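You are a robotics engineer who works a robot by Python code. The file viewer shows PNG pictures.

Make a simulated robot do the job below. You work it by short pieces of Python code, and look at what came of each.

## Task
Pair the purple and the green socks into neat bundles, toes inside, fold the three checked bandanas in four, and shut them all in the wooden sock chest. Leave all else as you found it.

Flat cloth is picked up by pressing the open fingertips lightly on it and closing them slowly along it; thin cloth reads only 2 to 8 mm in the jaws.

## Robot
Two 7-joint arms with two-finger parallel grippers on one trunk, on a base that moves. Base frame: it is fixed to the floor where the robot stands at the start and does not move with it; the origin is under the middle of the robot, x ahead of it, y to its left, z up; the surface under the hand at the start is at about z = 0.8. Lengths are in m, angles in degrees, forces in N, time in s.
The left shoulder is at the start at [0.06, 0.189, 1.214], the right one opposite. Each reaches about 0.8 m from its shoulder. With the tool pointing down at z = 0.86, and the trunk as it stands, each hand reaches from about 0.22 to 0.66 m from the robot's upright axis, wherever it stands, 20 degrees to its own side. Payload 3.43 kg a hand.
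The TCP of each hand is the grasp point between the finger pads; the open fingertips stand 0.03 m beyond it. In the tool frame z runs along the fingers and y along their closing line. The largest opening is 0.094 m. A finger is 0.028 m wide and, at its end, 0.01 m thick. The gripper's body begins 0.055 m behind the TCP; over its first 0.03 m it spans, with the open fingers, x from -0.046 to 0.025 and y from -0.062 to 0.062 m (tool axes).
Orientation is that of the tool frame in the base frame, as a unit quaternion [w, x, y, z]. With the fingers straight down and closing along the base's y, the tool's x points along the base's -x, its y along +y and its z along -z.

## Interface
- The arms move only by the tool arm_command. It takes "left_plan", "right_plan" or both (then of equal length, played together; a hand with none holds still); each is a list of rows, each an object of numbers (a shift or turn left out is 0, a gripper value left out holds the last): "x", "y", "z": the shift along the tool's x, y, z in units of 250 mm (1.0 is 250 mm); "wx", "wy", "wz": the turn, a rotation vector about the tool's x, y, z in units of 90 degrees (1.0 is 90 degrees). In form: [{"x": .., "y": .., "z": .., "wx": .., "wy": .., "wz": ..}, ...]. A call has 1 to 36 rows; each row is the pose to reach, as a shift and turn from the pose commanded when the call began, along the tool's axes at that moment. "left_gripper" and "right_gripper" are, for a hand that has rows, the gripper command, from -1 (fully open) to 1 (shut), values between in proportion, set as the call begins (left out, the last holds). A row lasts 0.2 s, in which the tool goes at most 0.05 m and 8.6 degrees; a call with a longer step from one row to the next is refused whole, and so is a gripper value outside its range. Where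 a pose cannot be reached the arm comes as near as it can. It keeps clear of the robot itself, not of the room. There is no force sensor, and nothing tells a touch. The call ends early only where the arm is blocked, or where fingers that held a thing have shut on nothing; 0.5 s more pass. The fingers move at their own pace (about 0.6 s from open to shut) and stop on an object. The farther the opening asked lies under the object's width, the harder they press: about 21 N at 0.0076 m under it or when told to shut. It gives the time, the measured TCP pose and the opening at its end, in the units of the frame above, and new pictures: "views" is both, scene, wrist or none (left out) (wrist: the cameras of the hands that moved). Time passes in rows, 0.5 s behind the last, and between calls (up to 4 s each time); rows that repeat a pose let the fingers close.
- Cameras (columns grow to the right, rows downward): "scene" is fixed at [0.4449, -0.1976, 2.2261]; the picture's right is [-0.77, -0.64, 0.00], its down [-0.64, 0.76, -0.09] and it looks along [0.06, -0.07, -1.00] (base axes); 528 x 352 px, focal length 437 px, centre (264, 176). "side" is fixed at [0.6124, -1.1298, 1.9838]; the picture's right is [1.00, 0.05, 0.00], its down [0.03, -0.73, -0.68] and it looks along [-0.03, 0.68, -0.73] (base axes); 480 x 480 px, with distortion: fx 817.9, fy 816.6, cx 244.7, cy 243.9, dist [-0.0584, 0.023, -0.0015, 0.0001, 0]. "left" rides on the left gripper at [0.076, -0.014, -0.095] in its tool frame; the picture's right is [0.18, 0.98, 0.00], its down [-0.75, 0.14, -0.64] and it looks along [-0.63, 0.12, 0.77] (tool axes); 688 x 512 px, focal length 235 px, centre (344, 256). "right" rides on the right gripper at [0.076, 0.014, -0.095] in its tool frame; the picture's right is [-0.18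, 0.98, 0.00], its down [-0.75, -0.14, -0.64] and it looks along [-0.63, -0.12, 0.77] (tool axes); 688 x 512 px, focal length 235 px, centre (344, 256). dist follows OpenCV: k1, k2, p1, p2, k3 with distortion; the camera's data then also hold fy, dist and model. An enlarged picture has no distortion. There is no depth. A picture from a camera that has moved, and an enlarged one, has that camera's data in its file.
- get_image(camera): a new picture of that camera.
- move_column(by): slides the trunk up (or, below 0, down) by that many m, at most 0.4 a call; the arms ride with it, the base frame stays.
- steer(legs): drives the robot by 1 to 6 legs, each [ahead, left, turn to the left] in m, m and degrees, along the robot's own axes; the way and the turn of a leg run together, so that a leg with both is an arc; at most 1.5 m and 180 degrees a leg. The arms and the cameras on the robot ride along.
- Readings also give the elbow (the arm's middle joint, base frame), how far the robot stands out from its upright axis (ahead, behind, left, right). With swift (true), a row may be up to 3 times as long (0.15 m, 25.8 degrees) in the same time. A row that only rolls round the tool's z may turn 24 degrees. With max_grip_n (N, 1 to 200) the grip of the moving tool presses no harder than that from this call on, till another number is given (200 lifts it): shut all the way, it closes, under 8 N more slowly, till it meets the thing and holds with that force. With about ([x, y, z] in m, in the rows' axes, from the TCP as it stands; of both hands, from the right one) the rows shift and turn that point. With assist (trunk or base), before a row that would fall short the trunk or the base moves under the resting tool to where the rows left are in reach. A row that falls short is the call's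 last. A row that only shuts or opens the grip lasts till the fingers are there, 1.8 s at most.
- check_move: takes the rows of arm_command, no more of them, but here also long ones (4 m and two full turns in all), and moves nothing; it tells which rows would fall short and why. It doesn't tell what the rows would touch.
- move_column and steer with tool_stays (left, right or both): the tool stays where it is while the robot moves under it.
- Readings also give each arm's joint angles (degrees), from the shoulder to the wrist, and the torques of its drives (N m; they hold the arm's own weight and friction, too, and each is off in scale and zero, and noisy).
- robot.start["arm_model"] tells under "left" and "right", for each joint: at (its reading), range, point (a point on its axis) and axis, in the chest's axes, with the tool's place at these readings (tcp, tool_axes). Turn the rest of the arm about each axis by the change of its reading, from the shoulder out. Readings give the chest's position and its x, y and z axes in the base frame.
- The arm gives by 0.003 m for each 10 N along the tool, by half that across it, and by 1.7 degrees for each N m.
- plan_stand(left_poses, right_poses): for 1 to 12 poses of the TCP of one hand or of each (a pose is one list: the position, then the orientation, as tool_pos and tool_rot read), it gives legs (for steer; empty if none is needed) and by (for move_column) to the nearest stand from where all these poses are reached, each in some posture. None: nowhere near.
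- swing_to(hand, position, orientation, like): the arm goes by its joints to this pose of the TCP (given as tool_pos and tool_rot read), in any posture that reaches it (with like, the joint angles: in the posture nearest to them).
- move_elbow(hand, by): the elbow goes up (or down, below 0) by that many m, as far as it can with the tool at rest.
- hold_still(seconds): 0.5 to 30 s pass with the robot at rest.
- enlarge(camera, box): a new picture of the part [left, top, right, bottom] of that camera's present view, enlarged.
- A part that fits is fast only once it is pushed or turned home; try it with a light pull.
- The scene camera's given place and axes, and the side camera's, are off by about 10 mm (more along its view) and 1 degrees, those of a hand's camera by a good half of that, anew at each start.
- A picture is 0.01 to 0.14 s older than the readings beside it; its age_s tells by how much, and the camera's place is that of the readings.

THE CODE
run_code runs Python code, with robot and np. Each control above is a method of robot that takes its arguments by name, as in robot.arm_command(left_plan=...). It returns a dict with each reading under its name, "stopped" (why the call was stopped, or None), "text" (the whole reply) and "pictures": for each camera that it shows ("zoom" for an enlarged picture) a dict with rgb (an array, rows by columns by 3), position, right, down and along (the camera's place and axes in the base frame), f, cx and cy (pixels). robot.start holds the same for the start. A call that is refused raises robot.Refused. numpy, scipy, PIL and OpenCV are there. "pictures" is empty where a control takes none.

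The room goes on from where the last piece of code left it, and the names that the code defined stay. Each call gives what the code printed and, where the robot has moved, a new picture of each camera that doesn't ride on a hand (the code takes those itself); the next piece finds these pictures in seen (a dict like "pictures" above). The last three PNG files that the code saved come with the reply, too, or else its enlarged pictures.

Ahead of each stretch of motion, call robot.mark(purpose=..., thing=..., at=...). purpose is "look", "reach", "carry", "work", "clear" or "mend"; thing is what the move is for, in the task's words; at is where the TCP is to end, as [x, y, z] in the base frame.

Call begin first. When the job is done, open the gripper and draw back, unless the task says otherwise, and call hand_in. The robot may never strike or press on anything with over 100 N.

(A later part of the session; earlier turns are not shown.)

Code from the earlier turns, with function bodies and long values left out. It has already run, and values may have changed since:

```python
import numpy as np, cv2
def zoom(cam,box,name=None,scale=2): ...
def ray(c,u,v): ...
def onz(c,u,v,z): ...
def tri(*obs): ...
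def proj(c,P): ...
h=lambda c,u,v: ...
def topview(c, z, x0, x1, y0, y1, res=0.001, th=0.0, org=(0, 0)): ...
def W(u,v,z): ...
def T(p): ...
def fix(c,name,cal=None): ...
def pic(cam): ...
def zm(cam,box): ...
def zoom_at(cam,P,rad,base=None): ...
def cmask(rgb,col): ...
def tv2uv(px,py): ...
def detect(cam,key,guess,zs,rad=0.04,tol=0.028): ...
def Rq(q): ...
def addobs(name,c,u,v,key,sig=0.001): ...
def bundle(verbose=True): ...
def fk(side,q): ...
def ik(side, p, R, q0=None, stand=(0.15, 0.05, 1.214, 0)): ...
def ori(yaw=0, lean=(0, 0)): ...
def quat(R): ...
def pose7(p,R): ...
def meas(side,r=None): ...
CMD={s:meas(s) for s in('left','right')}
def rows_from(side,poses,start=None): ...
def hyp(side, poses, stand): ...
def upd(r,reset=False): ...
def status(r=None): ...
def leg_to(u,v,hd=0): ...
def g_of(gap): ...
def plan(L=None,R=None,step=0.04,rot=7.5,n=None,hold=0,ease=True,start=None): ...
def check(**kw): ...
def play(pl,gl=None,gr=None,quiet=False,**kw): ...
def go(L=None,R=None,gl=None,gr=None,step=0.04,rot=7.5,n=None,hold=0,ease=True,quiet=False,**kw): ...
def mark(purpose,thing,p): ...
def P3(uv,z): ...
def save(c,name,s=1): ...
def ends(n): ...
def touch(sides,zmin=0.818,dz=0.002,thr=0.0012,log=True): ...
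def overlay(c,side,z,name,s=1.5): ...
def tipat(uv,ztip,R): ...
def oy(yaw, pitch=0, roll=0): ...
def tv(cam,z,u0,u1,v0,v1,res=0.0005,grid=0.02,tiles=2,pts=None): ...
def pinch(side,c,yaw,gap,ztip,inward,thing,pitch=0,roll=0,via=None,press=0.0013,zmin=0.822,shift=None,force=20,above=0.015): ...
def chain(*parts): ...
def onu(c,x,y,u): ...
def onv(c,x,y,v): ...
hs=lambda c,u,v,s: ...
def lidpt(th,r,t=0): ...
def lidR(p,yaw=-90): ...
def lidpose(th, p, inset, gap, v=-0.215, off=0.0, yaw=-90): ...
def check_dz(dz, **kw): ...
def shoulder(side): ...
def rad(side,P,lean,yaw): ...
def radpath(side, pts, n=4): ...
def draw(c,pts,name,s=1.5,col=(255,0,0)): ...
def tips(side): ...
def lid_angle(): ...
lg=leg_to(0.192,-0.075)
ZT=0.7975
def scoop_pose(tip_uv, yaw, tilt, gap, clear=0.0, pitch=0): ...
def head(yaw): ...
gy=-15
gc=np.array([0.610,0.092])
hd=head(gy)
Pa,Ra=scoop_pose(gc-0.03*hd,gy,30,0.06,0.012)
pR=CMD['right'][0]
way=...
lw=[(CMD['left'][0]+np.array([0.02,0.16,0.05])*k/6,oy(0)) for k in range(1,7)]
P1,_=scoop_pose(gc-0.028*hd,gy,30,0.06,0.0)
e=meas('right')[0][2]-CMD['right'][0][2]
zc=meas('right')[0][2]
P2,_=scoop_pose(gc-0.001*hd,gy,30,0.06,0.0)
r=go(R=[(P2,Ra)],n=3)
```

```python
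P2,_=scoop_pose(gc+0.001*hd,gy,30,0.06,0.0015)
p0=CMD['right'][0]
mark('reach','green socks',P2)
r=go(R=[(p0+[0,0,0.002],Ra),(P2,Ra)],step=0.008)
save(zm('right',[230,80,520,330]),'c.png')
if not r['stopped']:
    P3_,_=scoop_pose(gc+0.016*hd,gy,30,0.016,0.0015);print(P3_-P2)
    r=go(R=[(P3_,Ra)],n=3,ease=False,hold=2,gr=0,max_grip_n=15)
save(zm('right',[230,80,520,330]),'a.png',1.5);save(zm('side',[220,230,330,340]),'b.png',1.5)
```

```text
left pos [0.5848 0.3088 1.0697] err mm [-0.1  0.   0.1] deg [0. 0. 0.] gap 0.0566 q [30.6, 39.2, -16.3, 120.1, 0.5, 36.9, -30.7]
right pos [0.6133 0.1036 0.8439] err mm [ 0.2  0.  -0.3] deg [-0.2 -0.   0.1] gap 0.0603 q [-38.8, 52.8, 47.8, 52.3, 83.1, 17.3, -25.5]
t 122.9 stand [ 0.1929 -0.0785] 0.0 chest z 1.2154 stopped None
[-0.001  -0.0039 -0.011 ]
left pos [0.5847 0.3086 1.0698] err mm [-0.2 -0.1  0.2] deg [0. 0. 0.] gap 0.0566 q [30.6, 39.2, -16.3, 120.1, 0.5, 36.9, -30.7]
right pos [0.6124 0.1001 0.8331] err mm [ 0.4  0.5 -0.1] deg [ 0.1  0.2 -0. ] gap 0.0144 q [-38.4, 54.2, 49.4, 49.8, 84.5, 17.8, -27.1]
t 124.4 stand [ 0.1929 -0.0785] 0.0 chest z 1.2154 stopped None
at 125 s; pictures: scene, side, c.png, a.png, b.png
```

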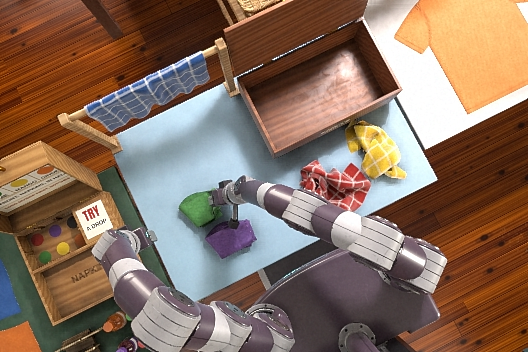

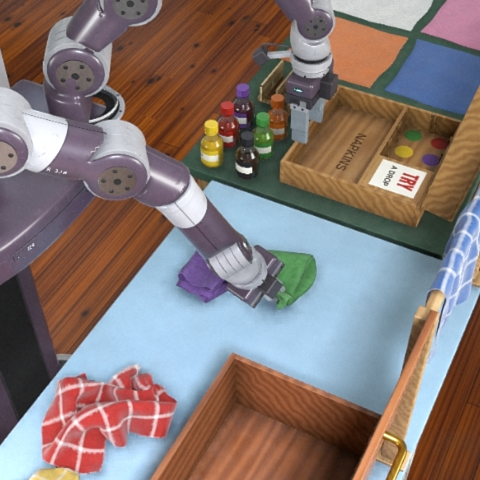

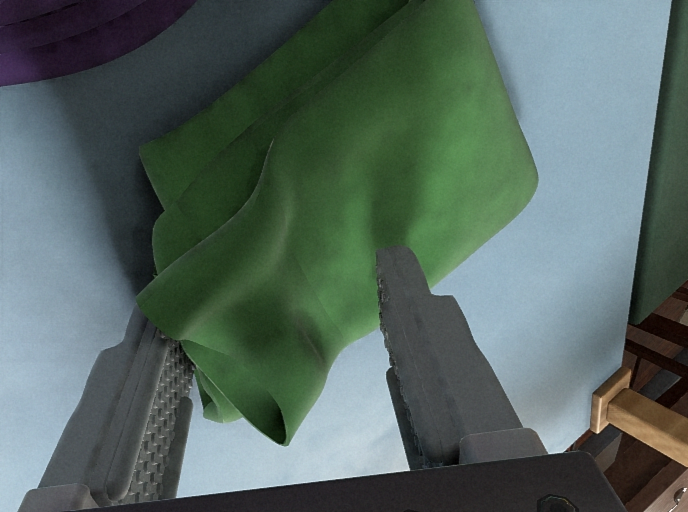

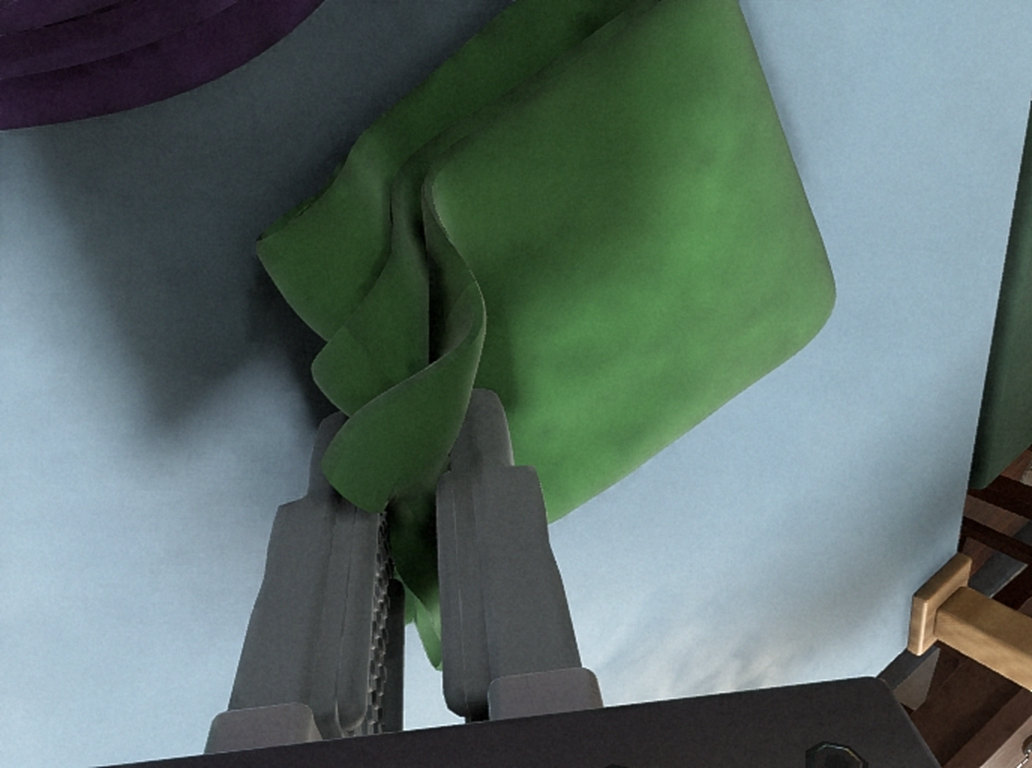

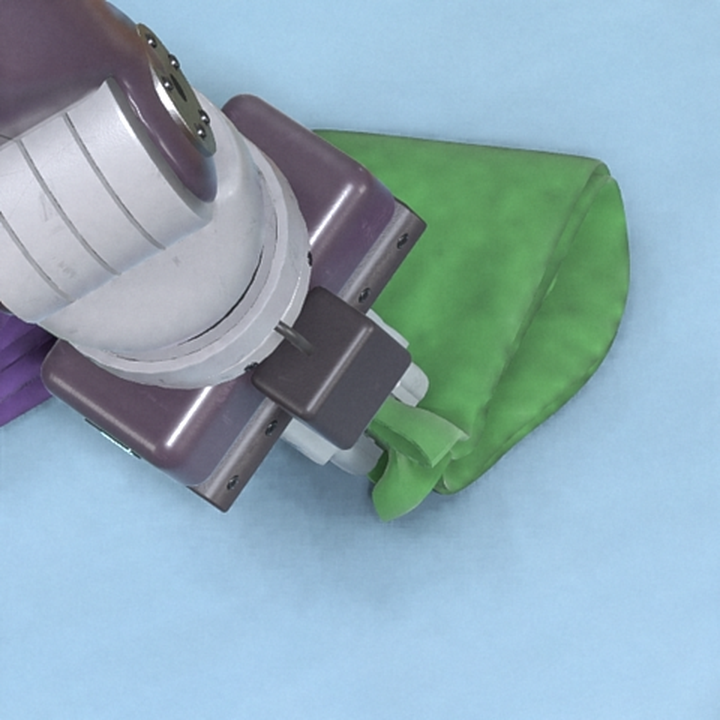

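```python
p0=CMD['right'][0]
mark('carry','green socks',[0.835,-0.45,0.87])
r=go(R=[(p0+[0.003,0.008,0.04],oy(-14,0,27)),(p0+[0.008,0.035,0.085],oy(-12,0,20))],step=0.02)
save(zm('right',[200,50,560,330]),'a.png',1.5);save(zm('side',[220,210,350,340]),'b.png',1.5);save(zm('left',[0,0,400,300]),'c.png',1.5)
```

```text
left pos [0.5847 0.3085 1.0698] err mm [-0.2 -0.2  0.2] deg [0. 0. 0.] gap 0.0566 q [30.6, 39.1, -16.3, 120.1, 0.5, 36.9, -30.7]
right pos [0.6203 0.1343 0.9173] err mm [ 0.3 -0.3 -0.9] deg [ 0.1  0.2 -0.1] gap 0.012 q [-42.9, 61.1, 9.3, 74.5, 33.0, 21.5, 25.5]
t 127.0 stand [ 0.1928 -0.0786] 0.0 chest z 1.2154 stopped None
at 127 s; pictures: scene, side, a.png, b.png, c.png
```

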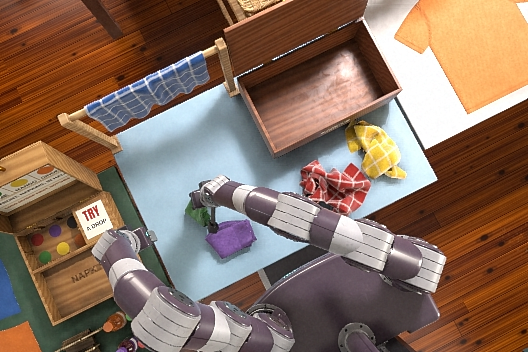

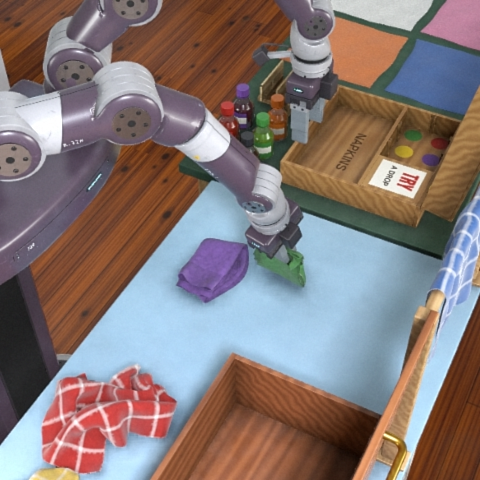

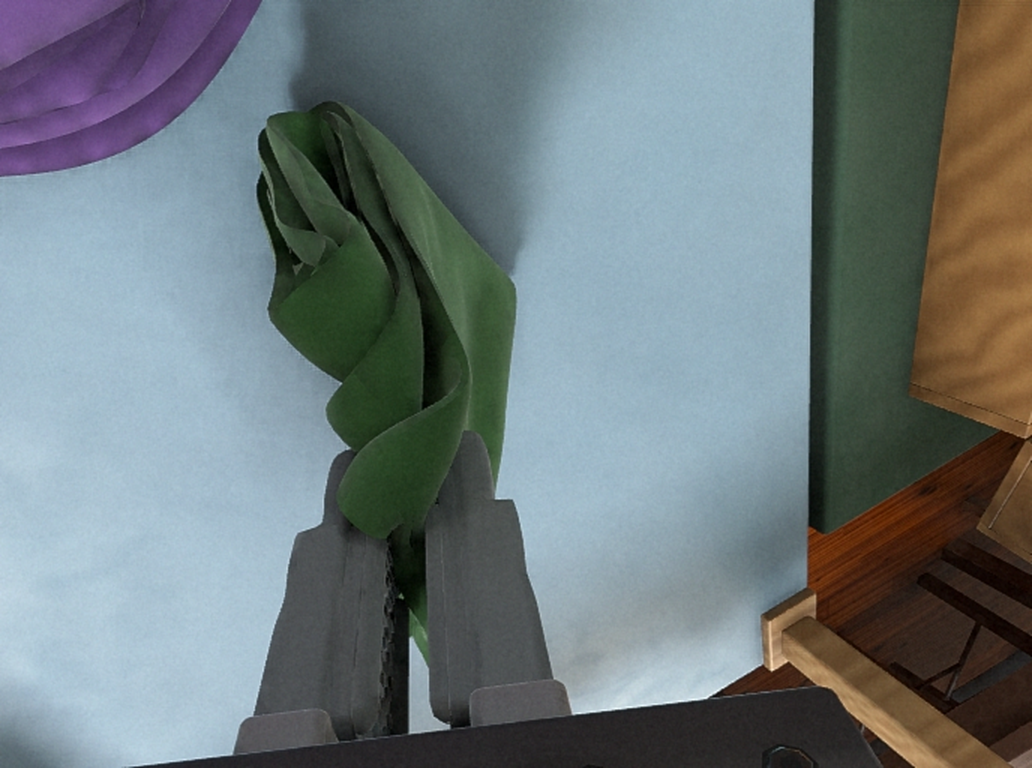

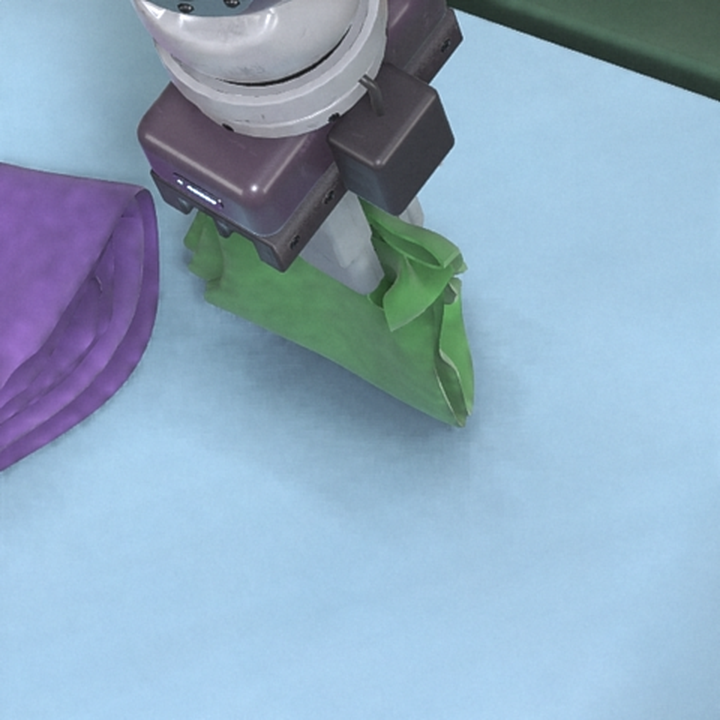

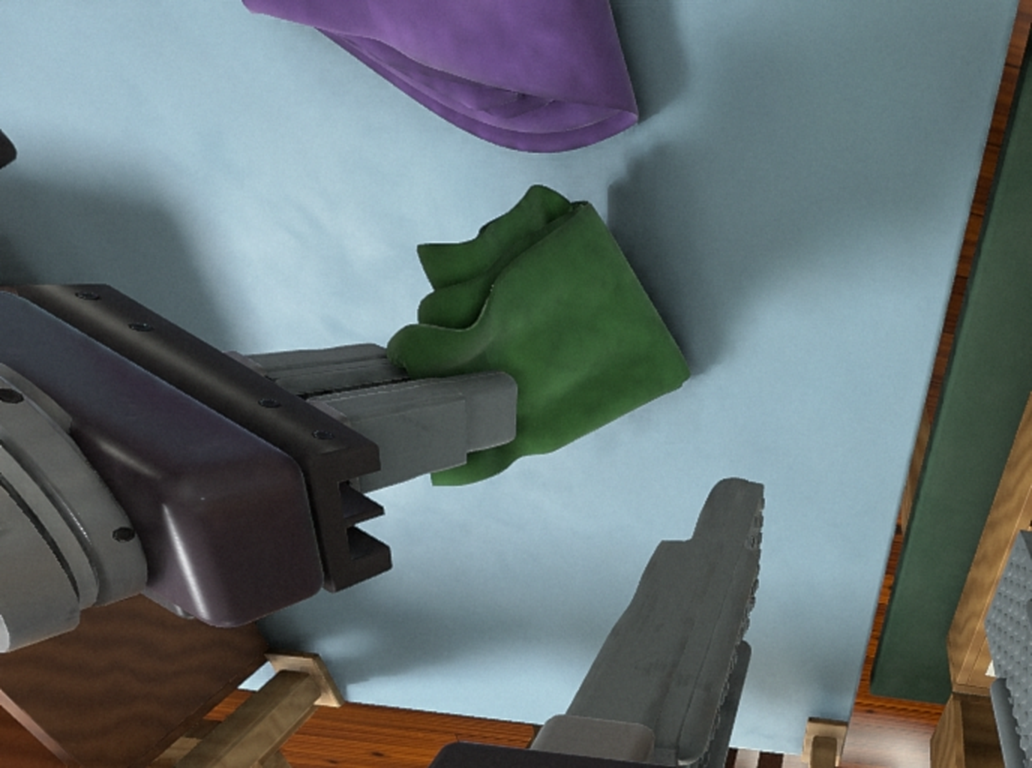

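```python
p0=CMD['right'][0]
Rc=oy(-10,13,8);Re=oy(-10,13,4)
way=[(p0+[0.0,0.0,0.08],oy(-12,0,15)),(np.array([0.68,0.0,1.09]),oy(-12,8,12)),(np.array([0.77,-0.2,1.10]),oy(-10,14,8)),(np.array([0.808,-0.345,1.06]),Rc),(tipat((0.822,-0.372),0.93,Rc),Rc)]
lay=[(tipat((0.826,-0.385),0.90,Rc),Rc),(tipat((0.830,-0.42),0.865,Re),Re),(tipat((0.834,-0.448),0.836,Re),Re)]
if 'every row' in check(R=way+lay):
    mark('carry','green socks',lay[-1][0])
    r=go(R=way,step=0.035)
    save(pic('right'),'a.png',1.5);save(zm('side',[170,330,420,480]),'b.png',2)
```

```text
25 rows: every row is in reach
left pos [0.5845 0.3076 1.0701] err mm [-0.4 -1.1  0.5] deg [0.1 0.  0. ] gap 0.0566 q [30.8, 39.1, -16.2, 120.2, 0.6, 36.8, -30.9]
right pos [ 0.8145 -0.3754  0.9578] err mm [-0.1 -0.5 -1.1] deg [ 0.  -0.1 -0.1] gap 0.0118 q [14.1, 64.0, 5.2, 62.1, 15.1, 37.2, -16.4]
t 133.3 stand [ 0.1929 -0.0785] 0.0 chest z 1.2155 stopped None
at 134 s; pictures: scene, side, a.png, b.png
```

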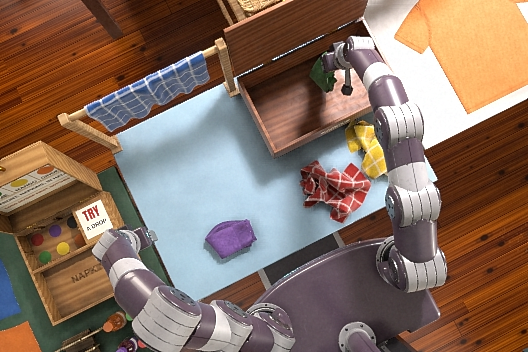

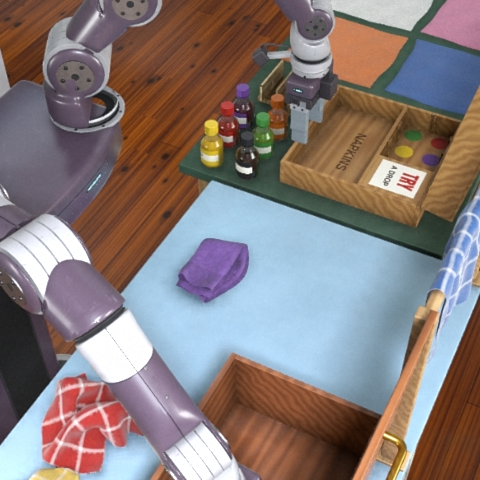

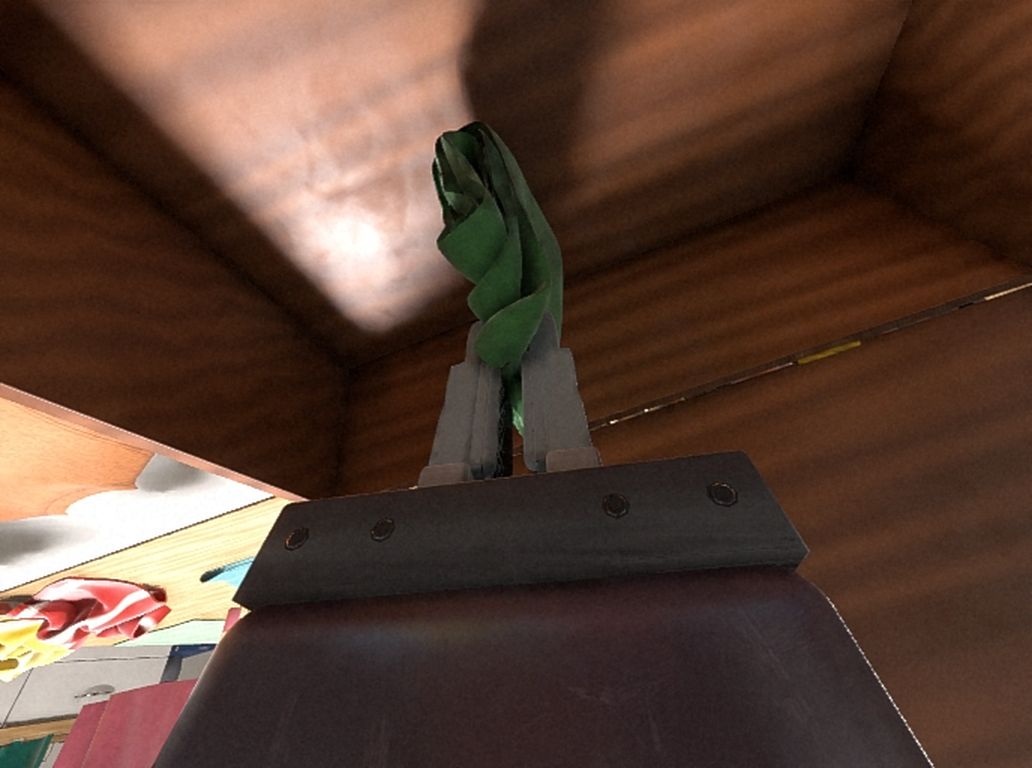

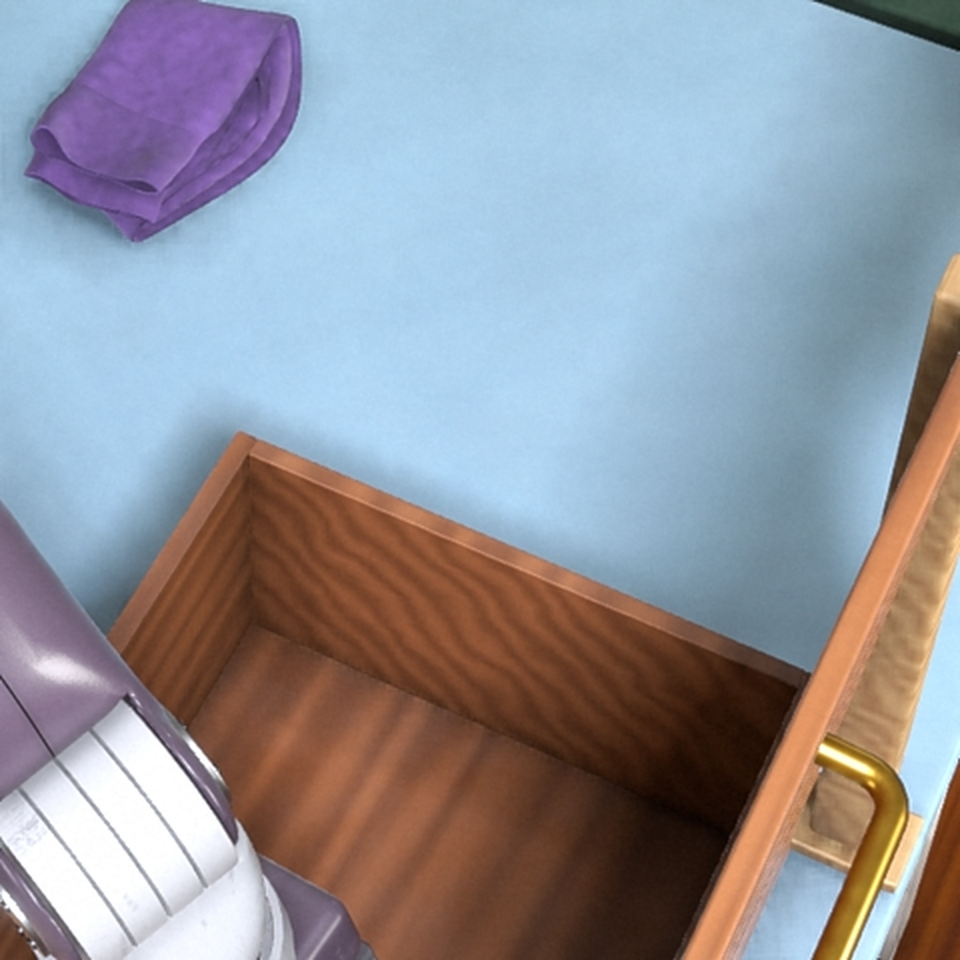

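```python
lay=[(tipat((0.826,-0.390),0.903,Rc),Rc),(tipat((0.830,-0.426),0.871,Re),Re),(tipat((0.833,-0.458),0.836,Re),Re)]
r=go(R=lay,step=0.018)
save(zm('right',[200,50,600,350]),'c.png',1.5)
mark('clear','green socks',lay[-1][0]+[0,-0.008,0.006])
r=go(R=[(lay[-1][0]+[0,-0.008,0.006],oy(-10,13,0))],n=2,gr=0.05)
save(zm('right',[200,50,600,350]),'a.png',1.5)
```

```text
left pos [0.5844 0.3076 1.0702] err mm [-0.5 -1.1  0.6] deg [ 0.1 -0.1  0. ] gap 0.0566 q [30.8, 39.1, -16.2, 120.2, 0.6, 36.8, -30.9]
right pos [ 0.8255 -0.459   0.8646] err mm [-0.5 -0.1 -0.6] deg [ 0.1 -0.1  0.1] gap 0.0118 q [20.7, 90.7, -2.8, 35.5, 9.3, 44.9, -17.4]
t 136.1 stand [ 0.1929 -0.0785] 0.0 chest z 1.2156 stopped None
left pos [0.5845 0.3074 1.0702] err mm [-0.4 -1.3  0.6] deg [ 0.1 -0.1  0. ] gap 0.0566 q [30.8, 39.1, -16.2, 120.2, 0.6, 36.8, -30.9]
right pos [ 0.8254 -0.4667  0.8698] err mm [-0.6  0.2 -1.4] deg [ 0.1  0.  -0.1] gap 0.0498 q [19.9, 89.1, -2.2, 36.9, 3.4, 43.4, -12.3]
t 137.8 stand [ 0.1929 -0.0785] 0.0 chest z 1.2155 stopped None
at 138 s; pictures: scene, side, c.png, a.png
```

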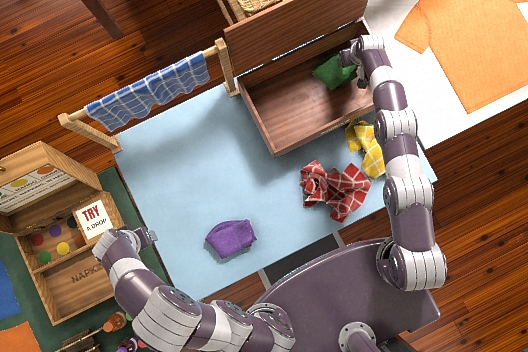

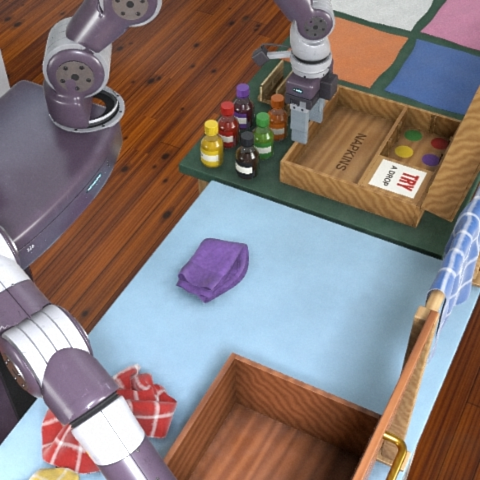

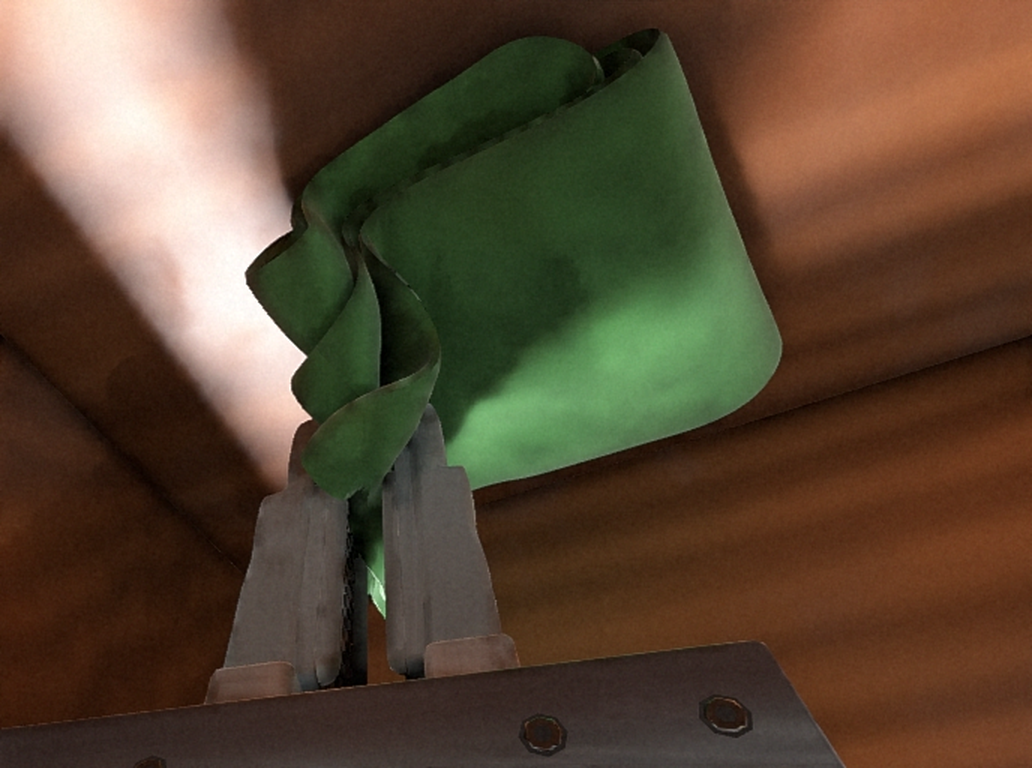

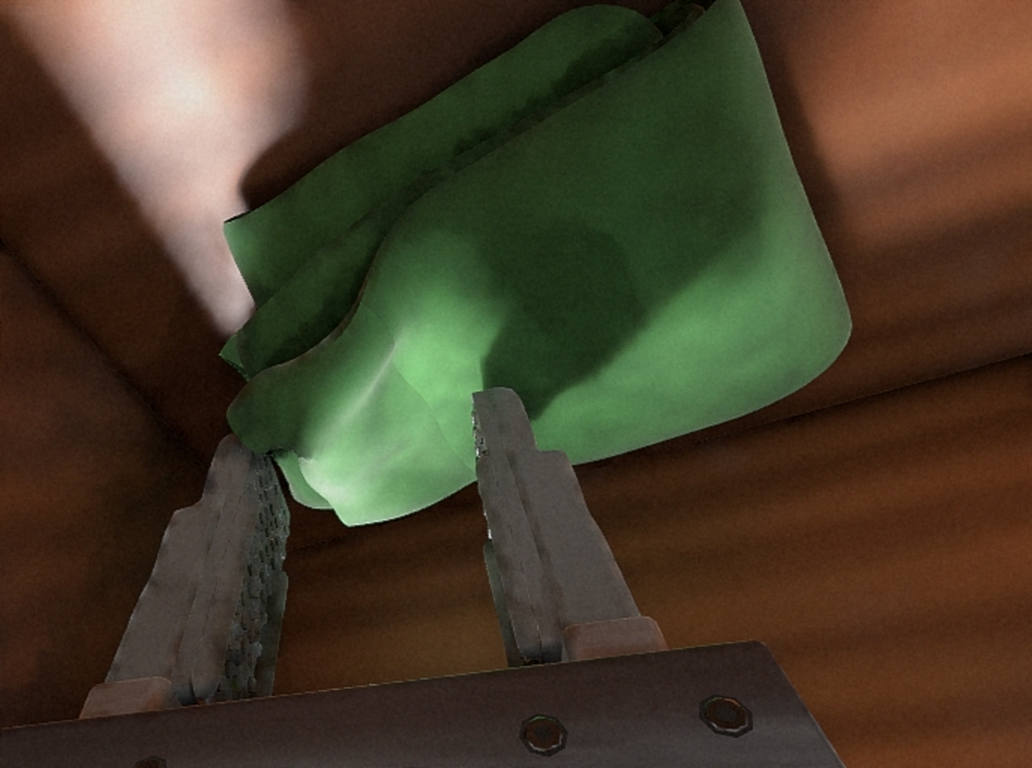

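```python
p0,R0_=CMD['right']
py_=-13;pc=np.array([0.479,0.052]);hd=head(py_)
Pa,Ra=scoop_pose(pc-0.028*hd,py_,30,0.06,0.004)
Pb,_=scoop_pose(pc+0.001*hd,py_,30,0.06,0.0017)
way=[(p0+[-0.008,0,0.06],R0_),(np.array([0.76,-0.42,1.02]),oy(-10,12,3)),(np.array([0.58,-0.14,1.02]),oy(-12,3,18)),(Pa+[0,-0.012,0.06],Ra),(Pa,Ra)]
if 'every row' in check(R=way+[(Pb,Ra)]):
    mark('reach','purple socks',Pb)
    pl=chain(dict(R=way),dict(R=[(Pb,Ra)],step=0.012))
    play({'right':pl['right'][:3]},quiet=True)
    r=play({'right':pl['right'][3:]},gr=0.06)
    save(zm('right',[230,80,520,330]),'a.png',1.5);save(zm('side',[150,210,280,340]),'b.png',1.5)
    save(tv('scene',0.82,0.64,0.92,-0.56,-0.28,0.0004),'c.png')
```

```text
24 rows: every row is in reach
left pos [0.5844 0.3086 1.0698] err mm [-0.5 -0.1  0.2] deg [0. 0. 0.] gap 0.0566 q [30.6, 39.6, -16.9, 120.2, 0.5, 37.0, -30.7]
right pos [0.4816 0.0641 0.8445] err mm [-0.1  0.4  0.1] deg [-0.  0. -0.] gap 0.0598 q [-47.7, 26.5, 80.7, 59.4, 132.4, 19.4, -70.2]
t 144.5 stand [ 0.1929 -0.0785] 0.0 chest z 1.2155 stopped None
at 145 s; pictures: scene, side, a.png, b.png, c.png
```

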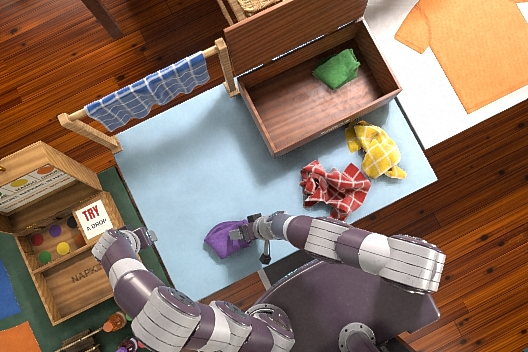

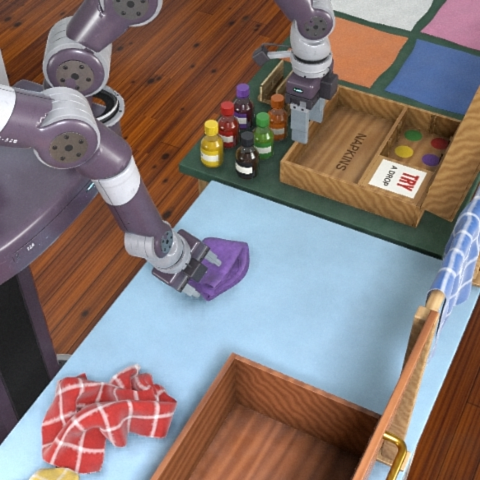

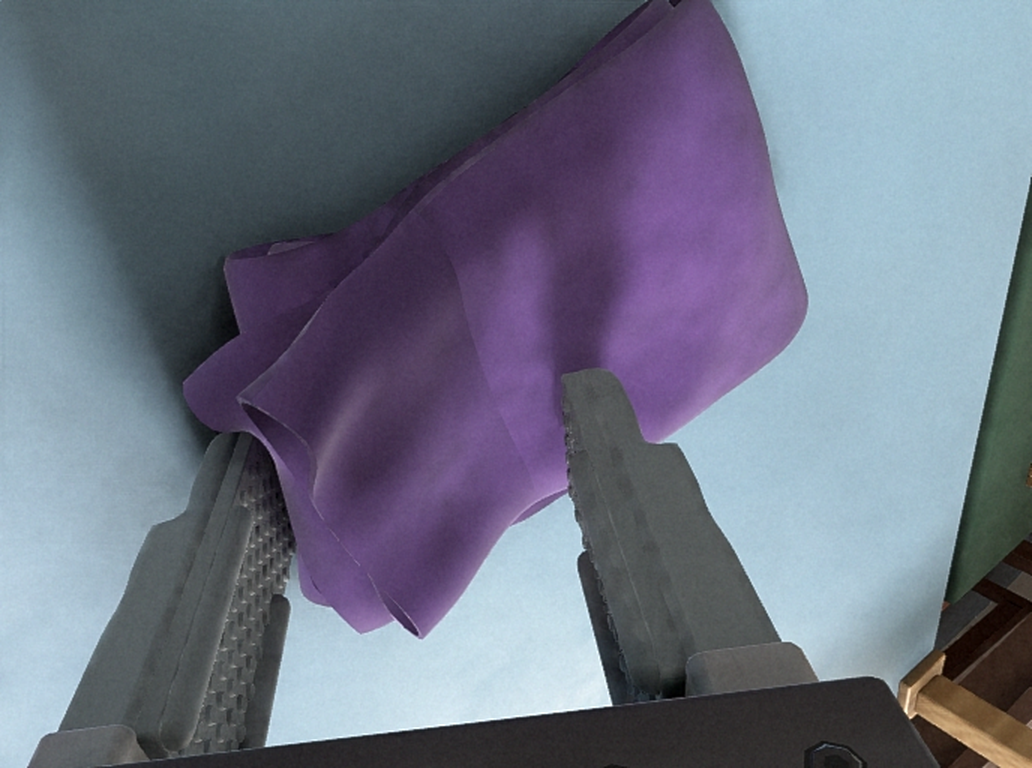

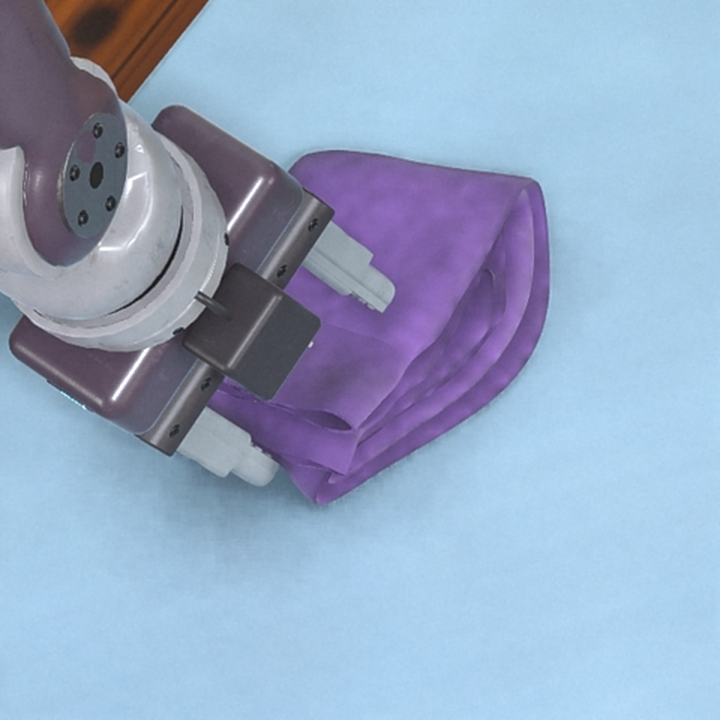

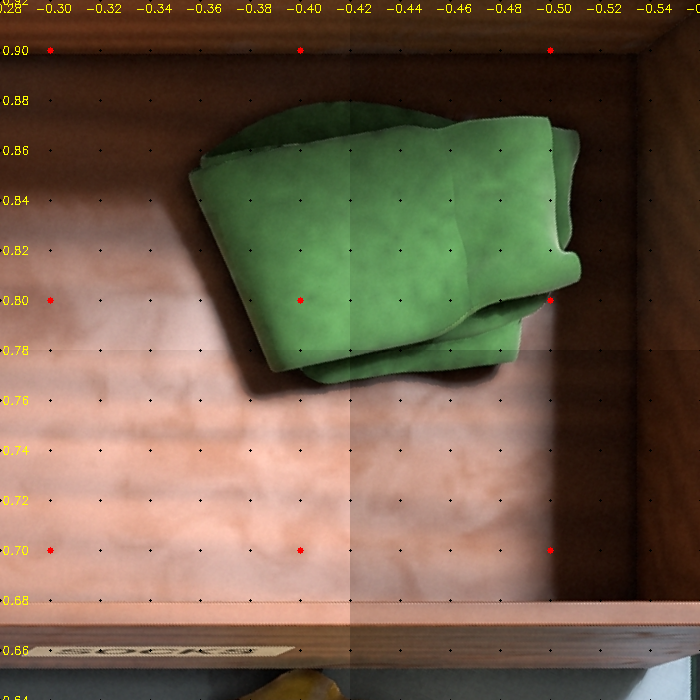

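```python
Pc,_=scoop_pose(pc+0.017*hd,py_,30,0.016,0.0015)
r=go(R=[(Pc,Ra)],n=3,ease=False,hold=2,gr=0,max_grip_n=15)
save(zm('right',[230,80,520,330]),'c.png')
if r['right_finger_gap']>0.008:
    p0=CMD['right'][0]
    mark('carry','purple socks',[0.712,-0.458,0.87])
    r=go(R=[(p0+[0.003,0.008,0.04],oy(-13,0,28)),(p0+[0.008,0.035,0.085],oy(-12,0,22))],step=0.02)
save(zm('right',[200,50,560,330]),'a.png',1.5);save(zm('side',[150,190,280,320]),'b.png',1.5)
```

```text
left pos [0.5846 0.3087 1.0698] err mm [-0.3 -0.   0.2] deg [0. 0. 0.] gap 0.0566 q [30.6, 39.6, -16.9, 120.2, 0.5, 37.0, -30.7]
right pos [0.481  0.0611 0.8341] err mm [0.  0.4 0.9] deg [0.1 0.2 0.1] gap 0.0133 q [-47.3, 28.5, 81.3, 57.6, 132.6, 20.1, -70.9]
t 146.1 stand [ 0.1929 -0.0785] 0.0 chest z 1.2155 stopped None
left pos [0.5845 0.3084 1.0699] err mm [-0.4 -0.3  0.3] deg [0. 0. 0.] gap 0.0566 q [30.6, 39.5, -16.9, 120.3, 0.5, 36.9, -30.6]
right pos [0.4891 0.0951 0.9182] err mm [ 0.1 -0.6 -0. ] deg [-0.1  0.2  0. ] gap 0.0107 q [-52.0, 32.8, 41.9, 88.2, 106.1, 10.0, -40.8]
t 147.8 stand [ 0.1928 -0.0786] 0.0 chest z 1.2155 stopped None
at 149 s; pictures: scene, side, c.png, a.png, b.png
```

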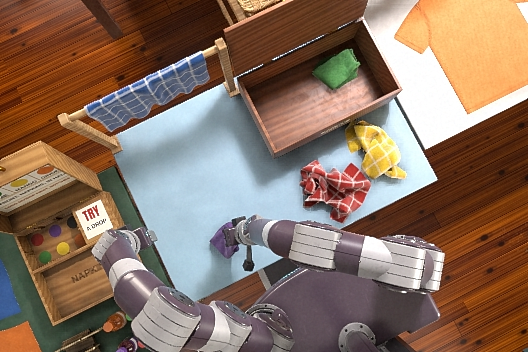

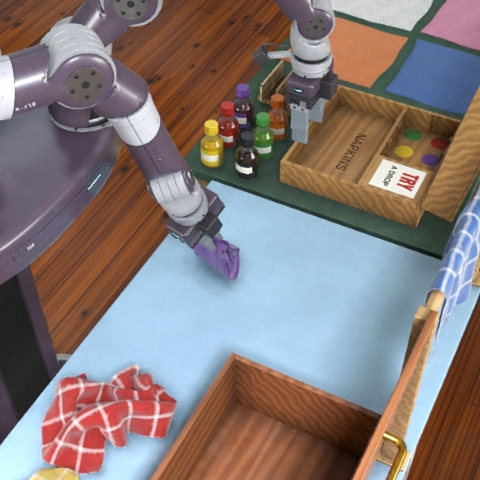

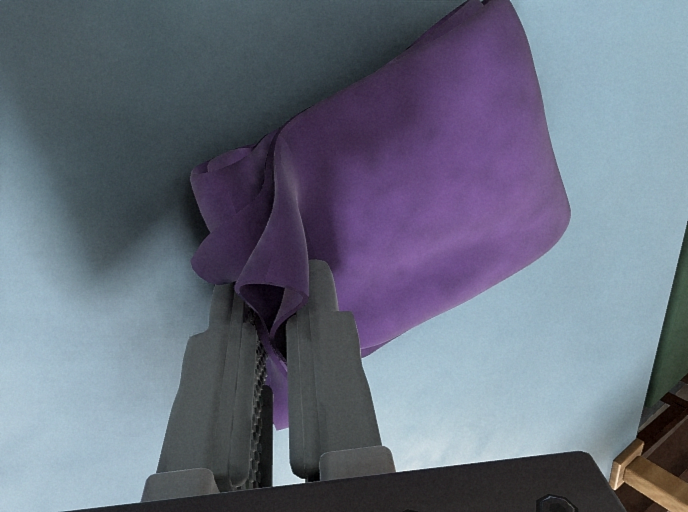

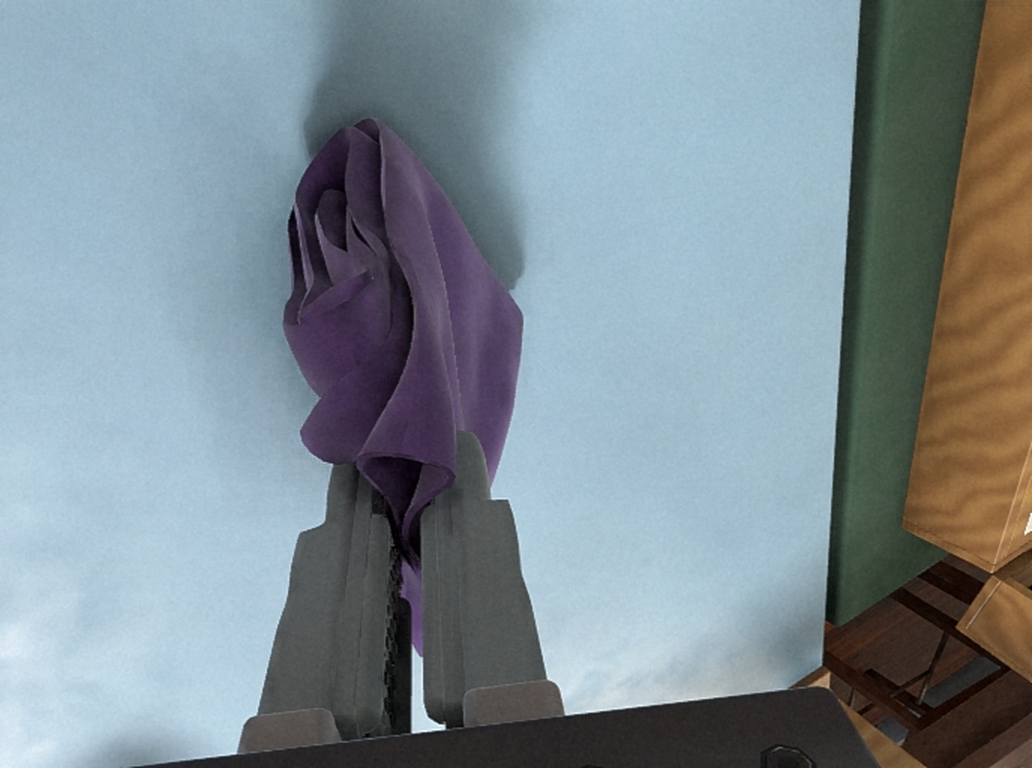

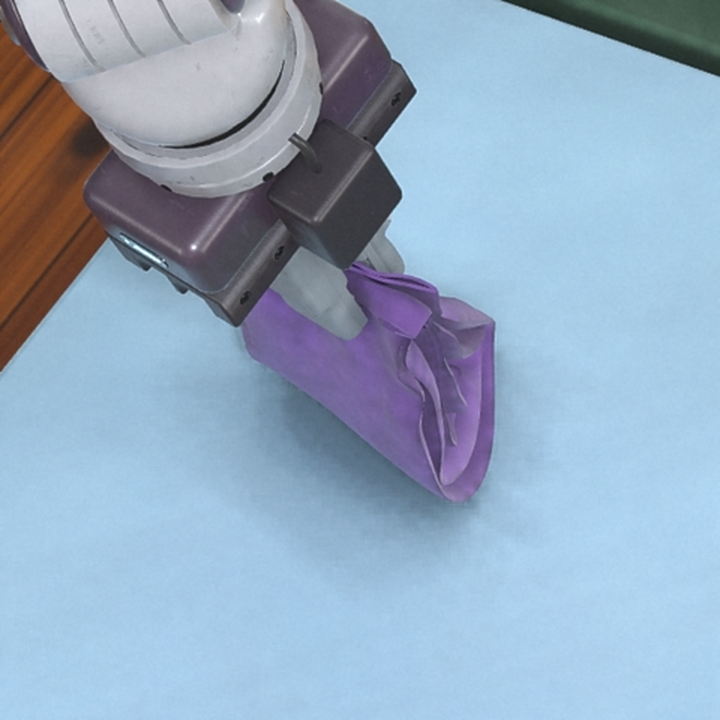

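```python
p0=CMD['right'][0]
Rc=oy(-12,0,8);Re=oy(-12,0,4)
way=[(p0+[0.015,0.0,0.08],oy(-12,0,18)),(np.array([0.58,-0.02,1.09]),oy(-12,0,14)),(np.array([0.69,-0.22,1.10]),oy(-12,0,10)),(np.array([0.72,-0.35,1.06]),Rc),(tipat((0.718,-0.372),0.93,Rc),Rc)]
lay=[(tipat((0.716,-0.390),0.902,Rc),Rc),(tipat((0.713,-0.426),0.871,Re),Re),(tipat((0.711,-0.456),0.839,Re),Re)]
if 'every row' in check(R=way+lay):
    mark('carry','purple socks',lay[-1][0])
    r=play(chain(dict(R=way,step=0.035),dict(R=lay,step=0.018)))
    save(zm('right',[200,50,600,350]),'a.png',1.5)
```

```text
25 rows: every row is in reach
left pos [0.5845 0.3072 1.0703] err mm [-0.4 -1.5  0.7] deg [0.1 0.  0. ] gap 0.0566 q [30.8, 39.5, -16.8, 120.4, 0.6, 36.9, -30.9]
right pos [ 0.7103 -0.4587  0.8681] err mm [-0.2 -0.7 -0.8] deg [ 0.1 -0.1  0.1] gap 0.01 q [24.3, 76.4, -6.0, 74.0, 6.8, 36.5, -18.2]
t 160.1 stand [ 0.1929 -0.0785] 0.0 chest z 1.2153 stopped None
at 160 s; pictures: scene, side, a.png
```

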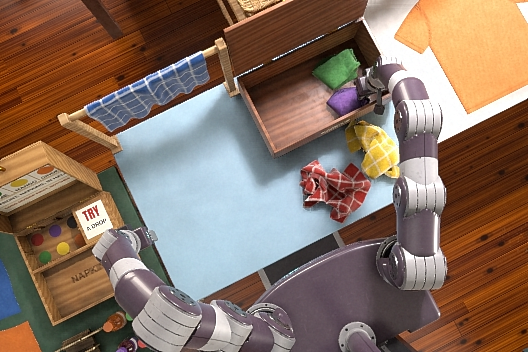

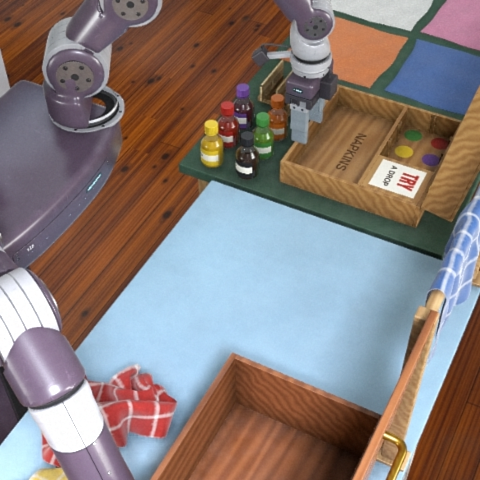

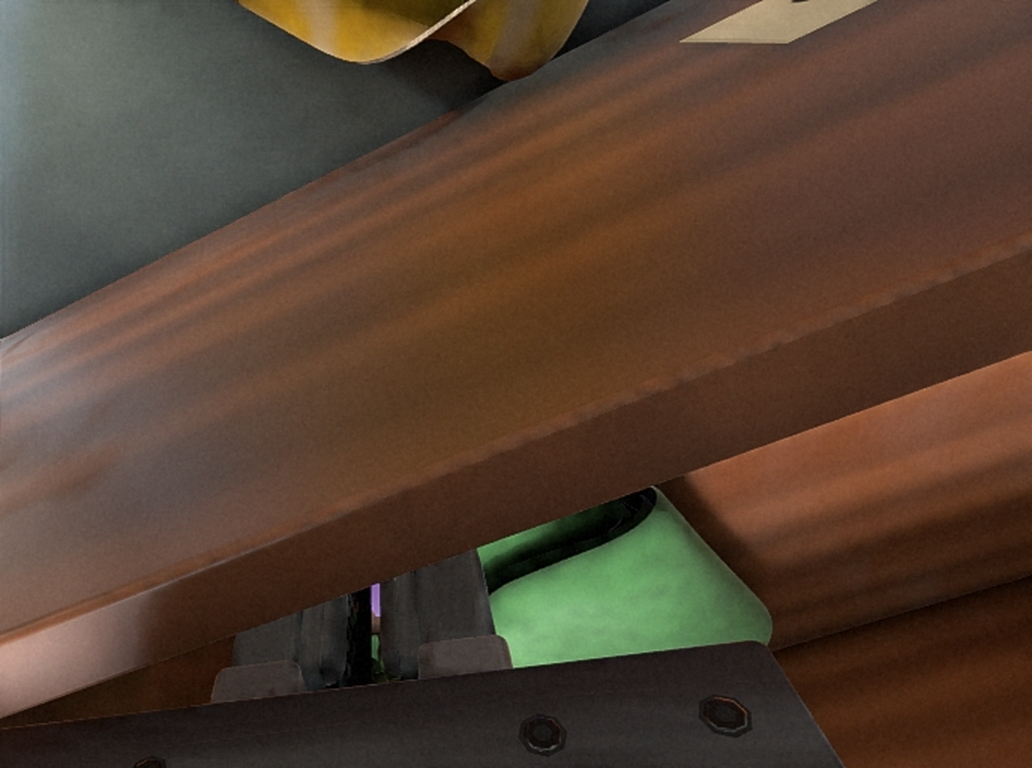

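```python
p0=CMD['right'][0]
mark('clear','purple socks',[0.58,-0.40,1.03])
r=go(R=[(p0+[0,-0.008,0.006],oy(-12,0,0))],n=2,gr=0.05,quiet=True)
p0=CMD['right'][0]
r=go(R=[(p0+[0,0.003,0.10],oy(-12)),(np.array([0.67,-0.44,1.025]),oy(-8)),(np.array([0.56,-0.38,1.03]),oy(0))])
save(tv('scene',0.82,0.64,0.92,-0.56,-0.28,0.0004),'c.png')
YR1=zm('right',[130,0,520,290]);save(YR1,'a.png',2)
save(zm('left',[0,200,688,512]),'b.png',2)
```

```text
left pos [0.5848 0.3075 1.07  ] err mm [-0.1 -1.2  0.4] deg [0.1 0.  0. ] gap 0.0566 q [30.7, 39.6, -16.9, 120.2, 0.5, 37.0, -30.8]
right pos [ 0.5601 -0.3797  1.0293] err mm [ 0.1  0.3 -0.7] deg [ 0.  -0.1 -0.1] gap 0.0501 q [20.2, 29.2, 3.0, 124.6, 0.1, 23.0, -20.5]
t 163.6 stand [ 0.1929 -0.0785] 0.0 chest z 1.2153 stopped None
at 164 s; pictures: scene, side, c.png, a.png, b.png
```

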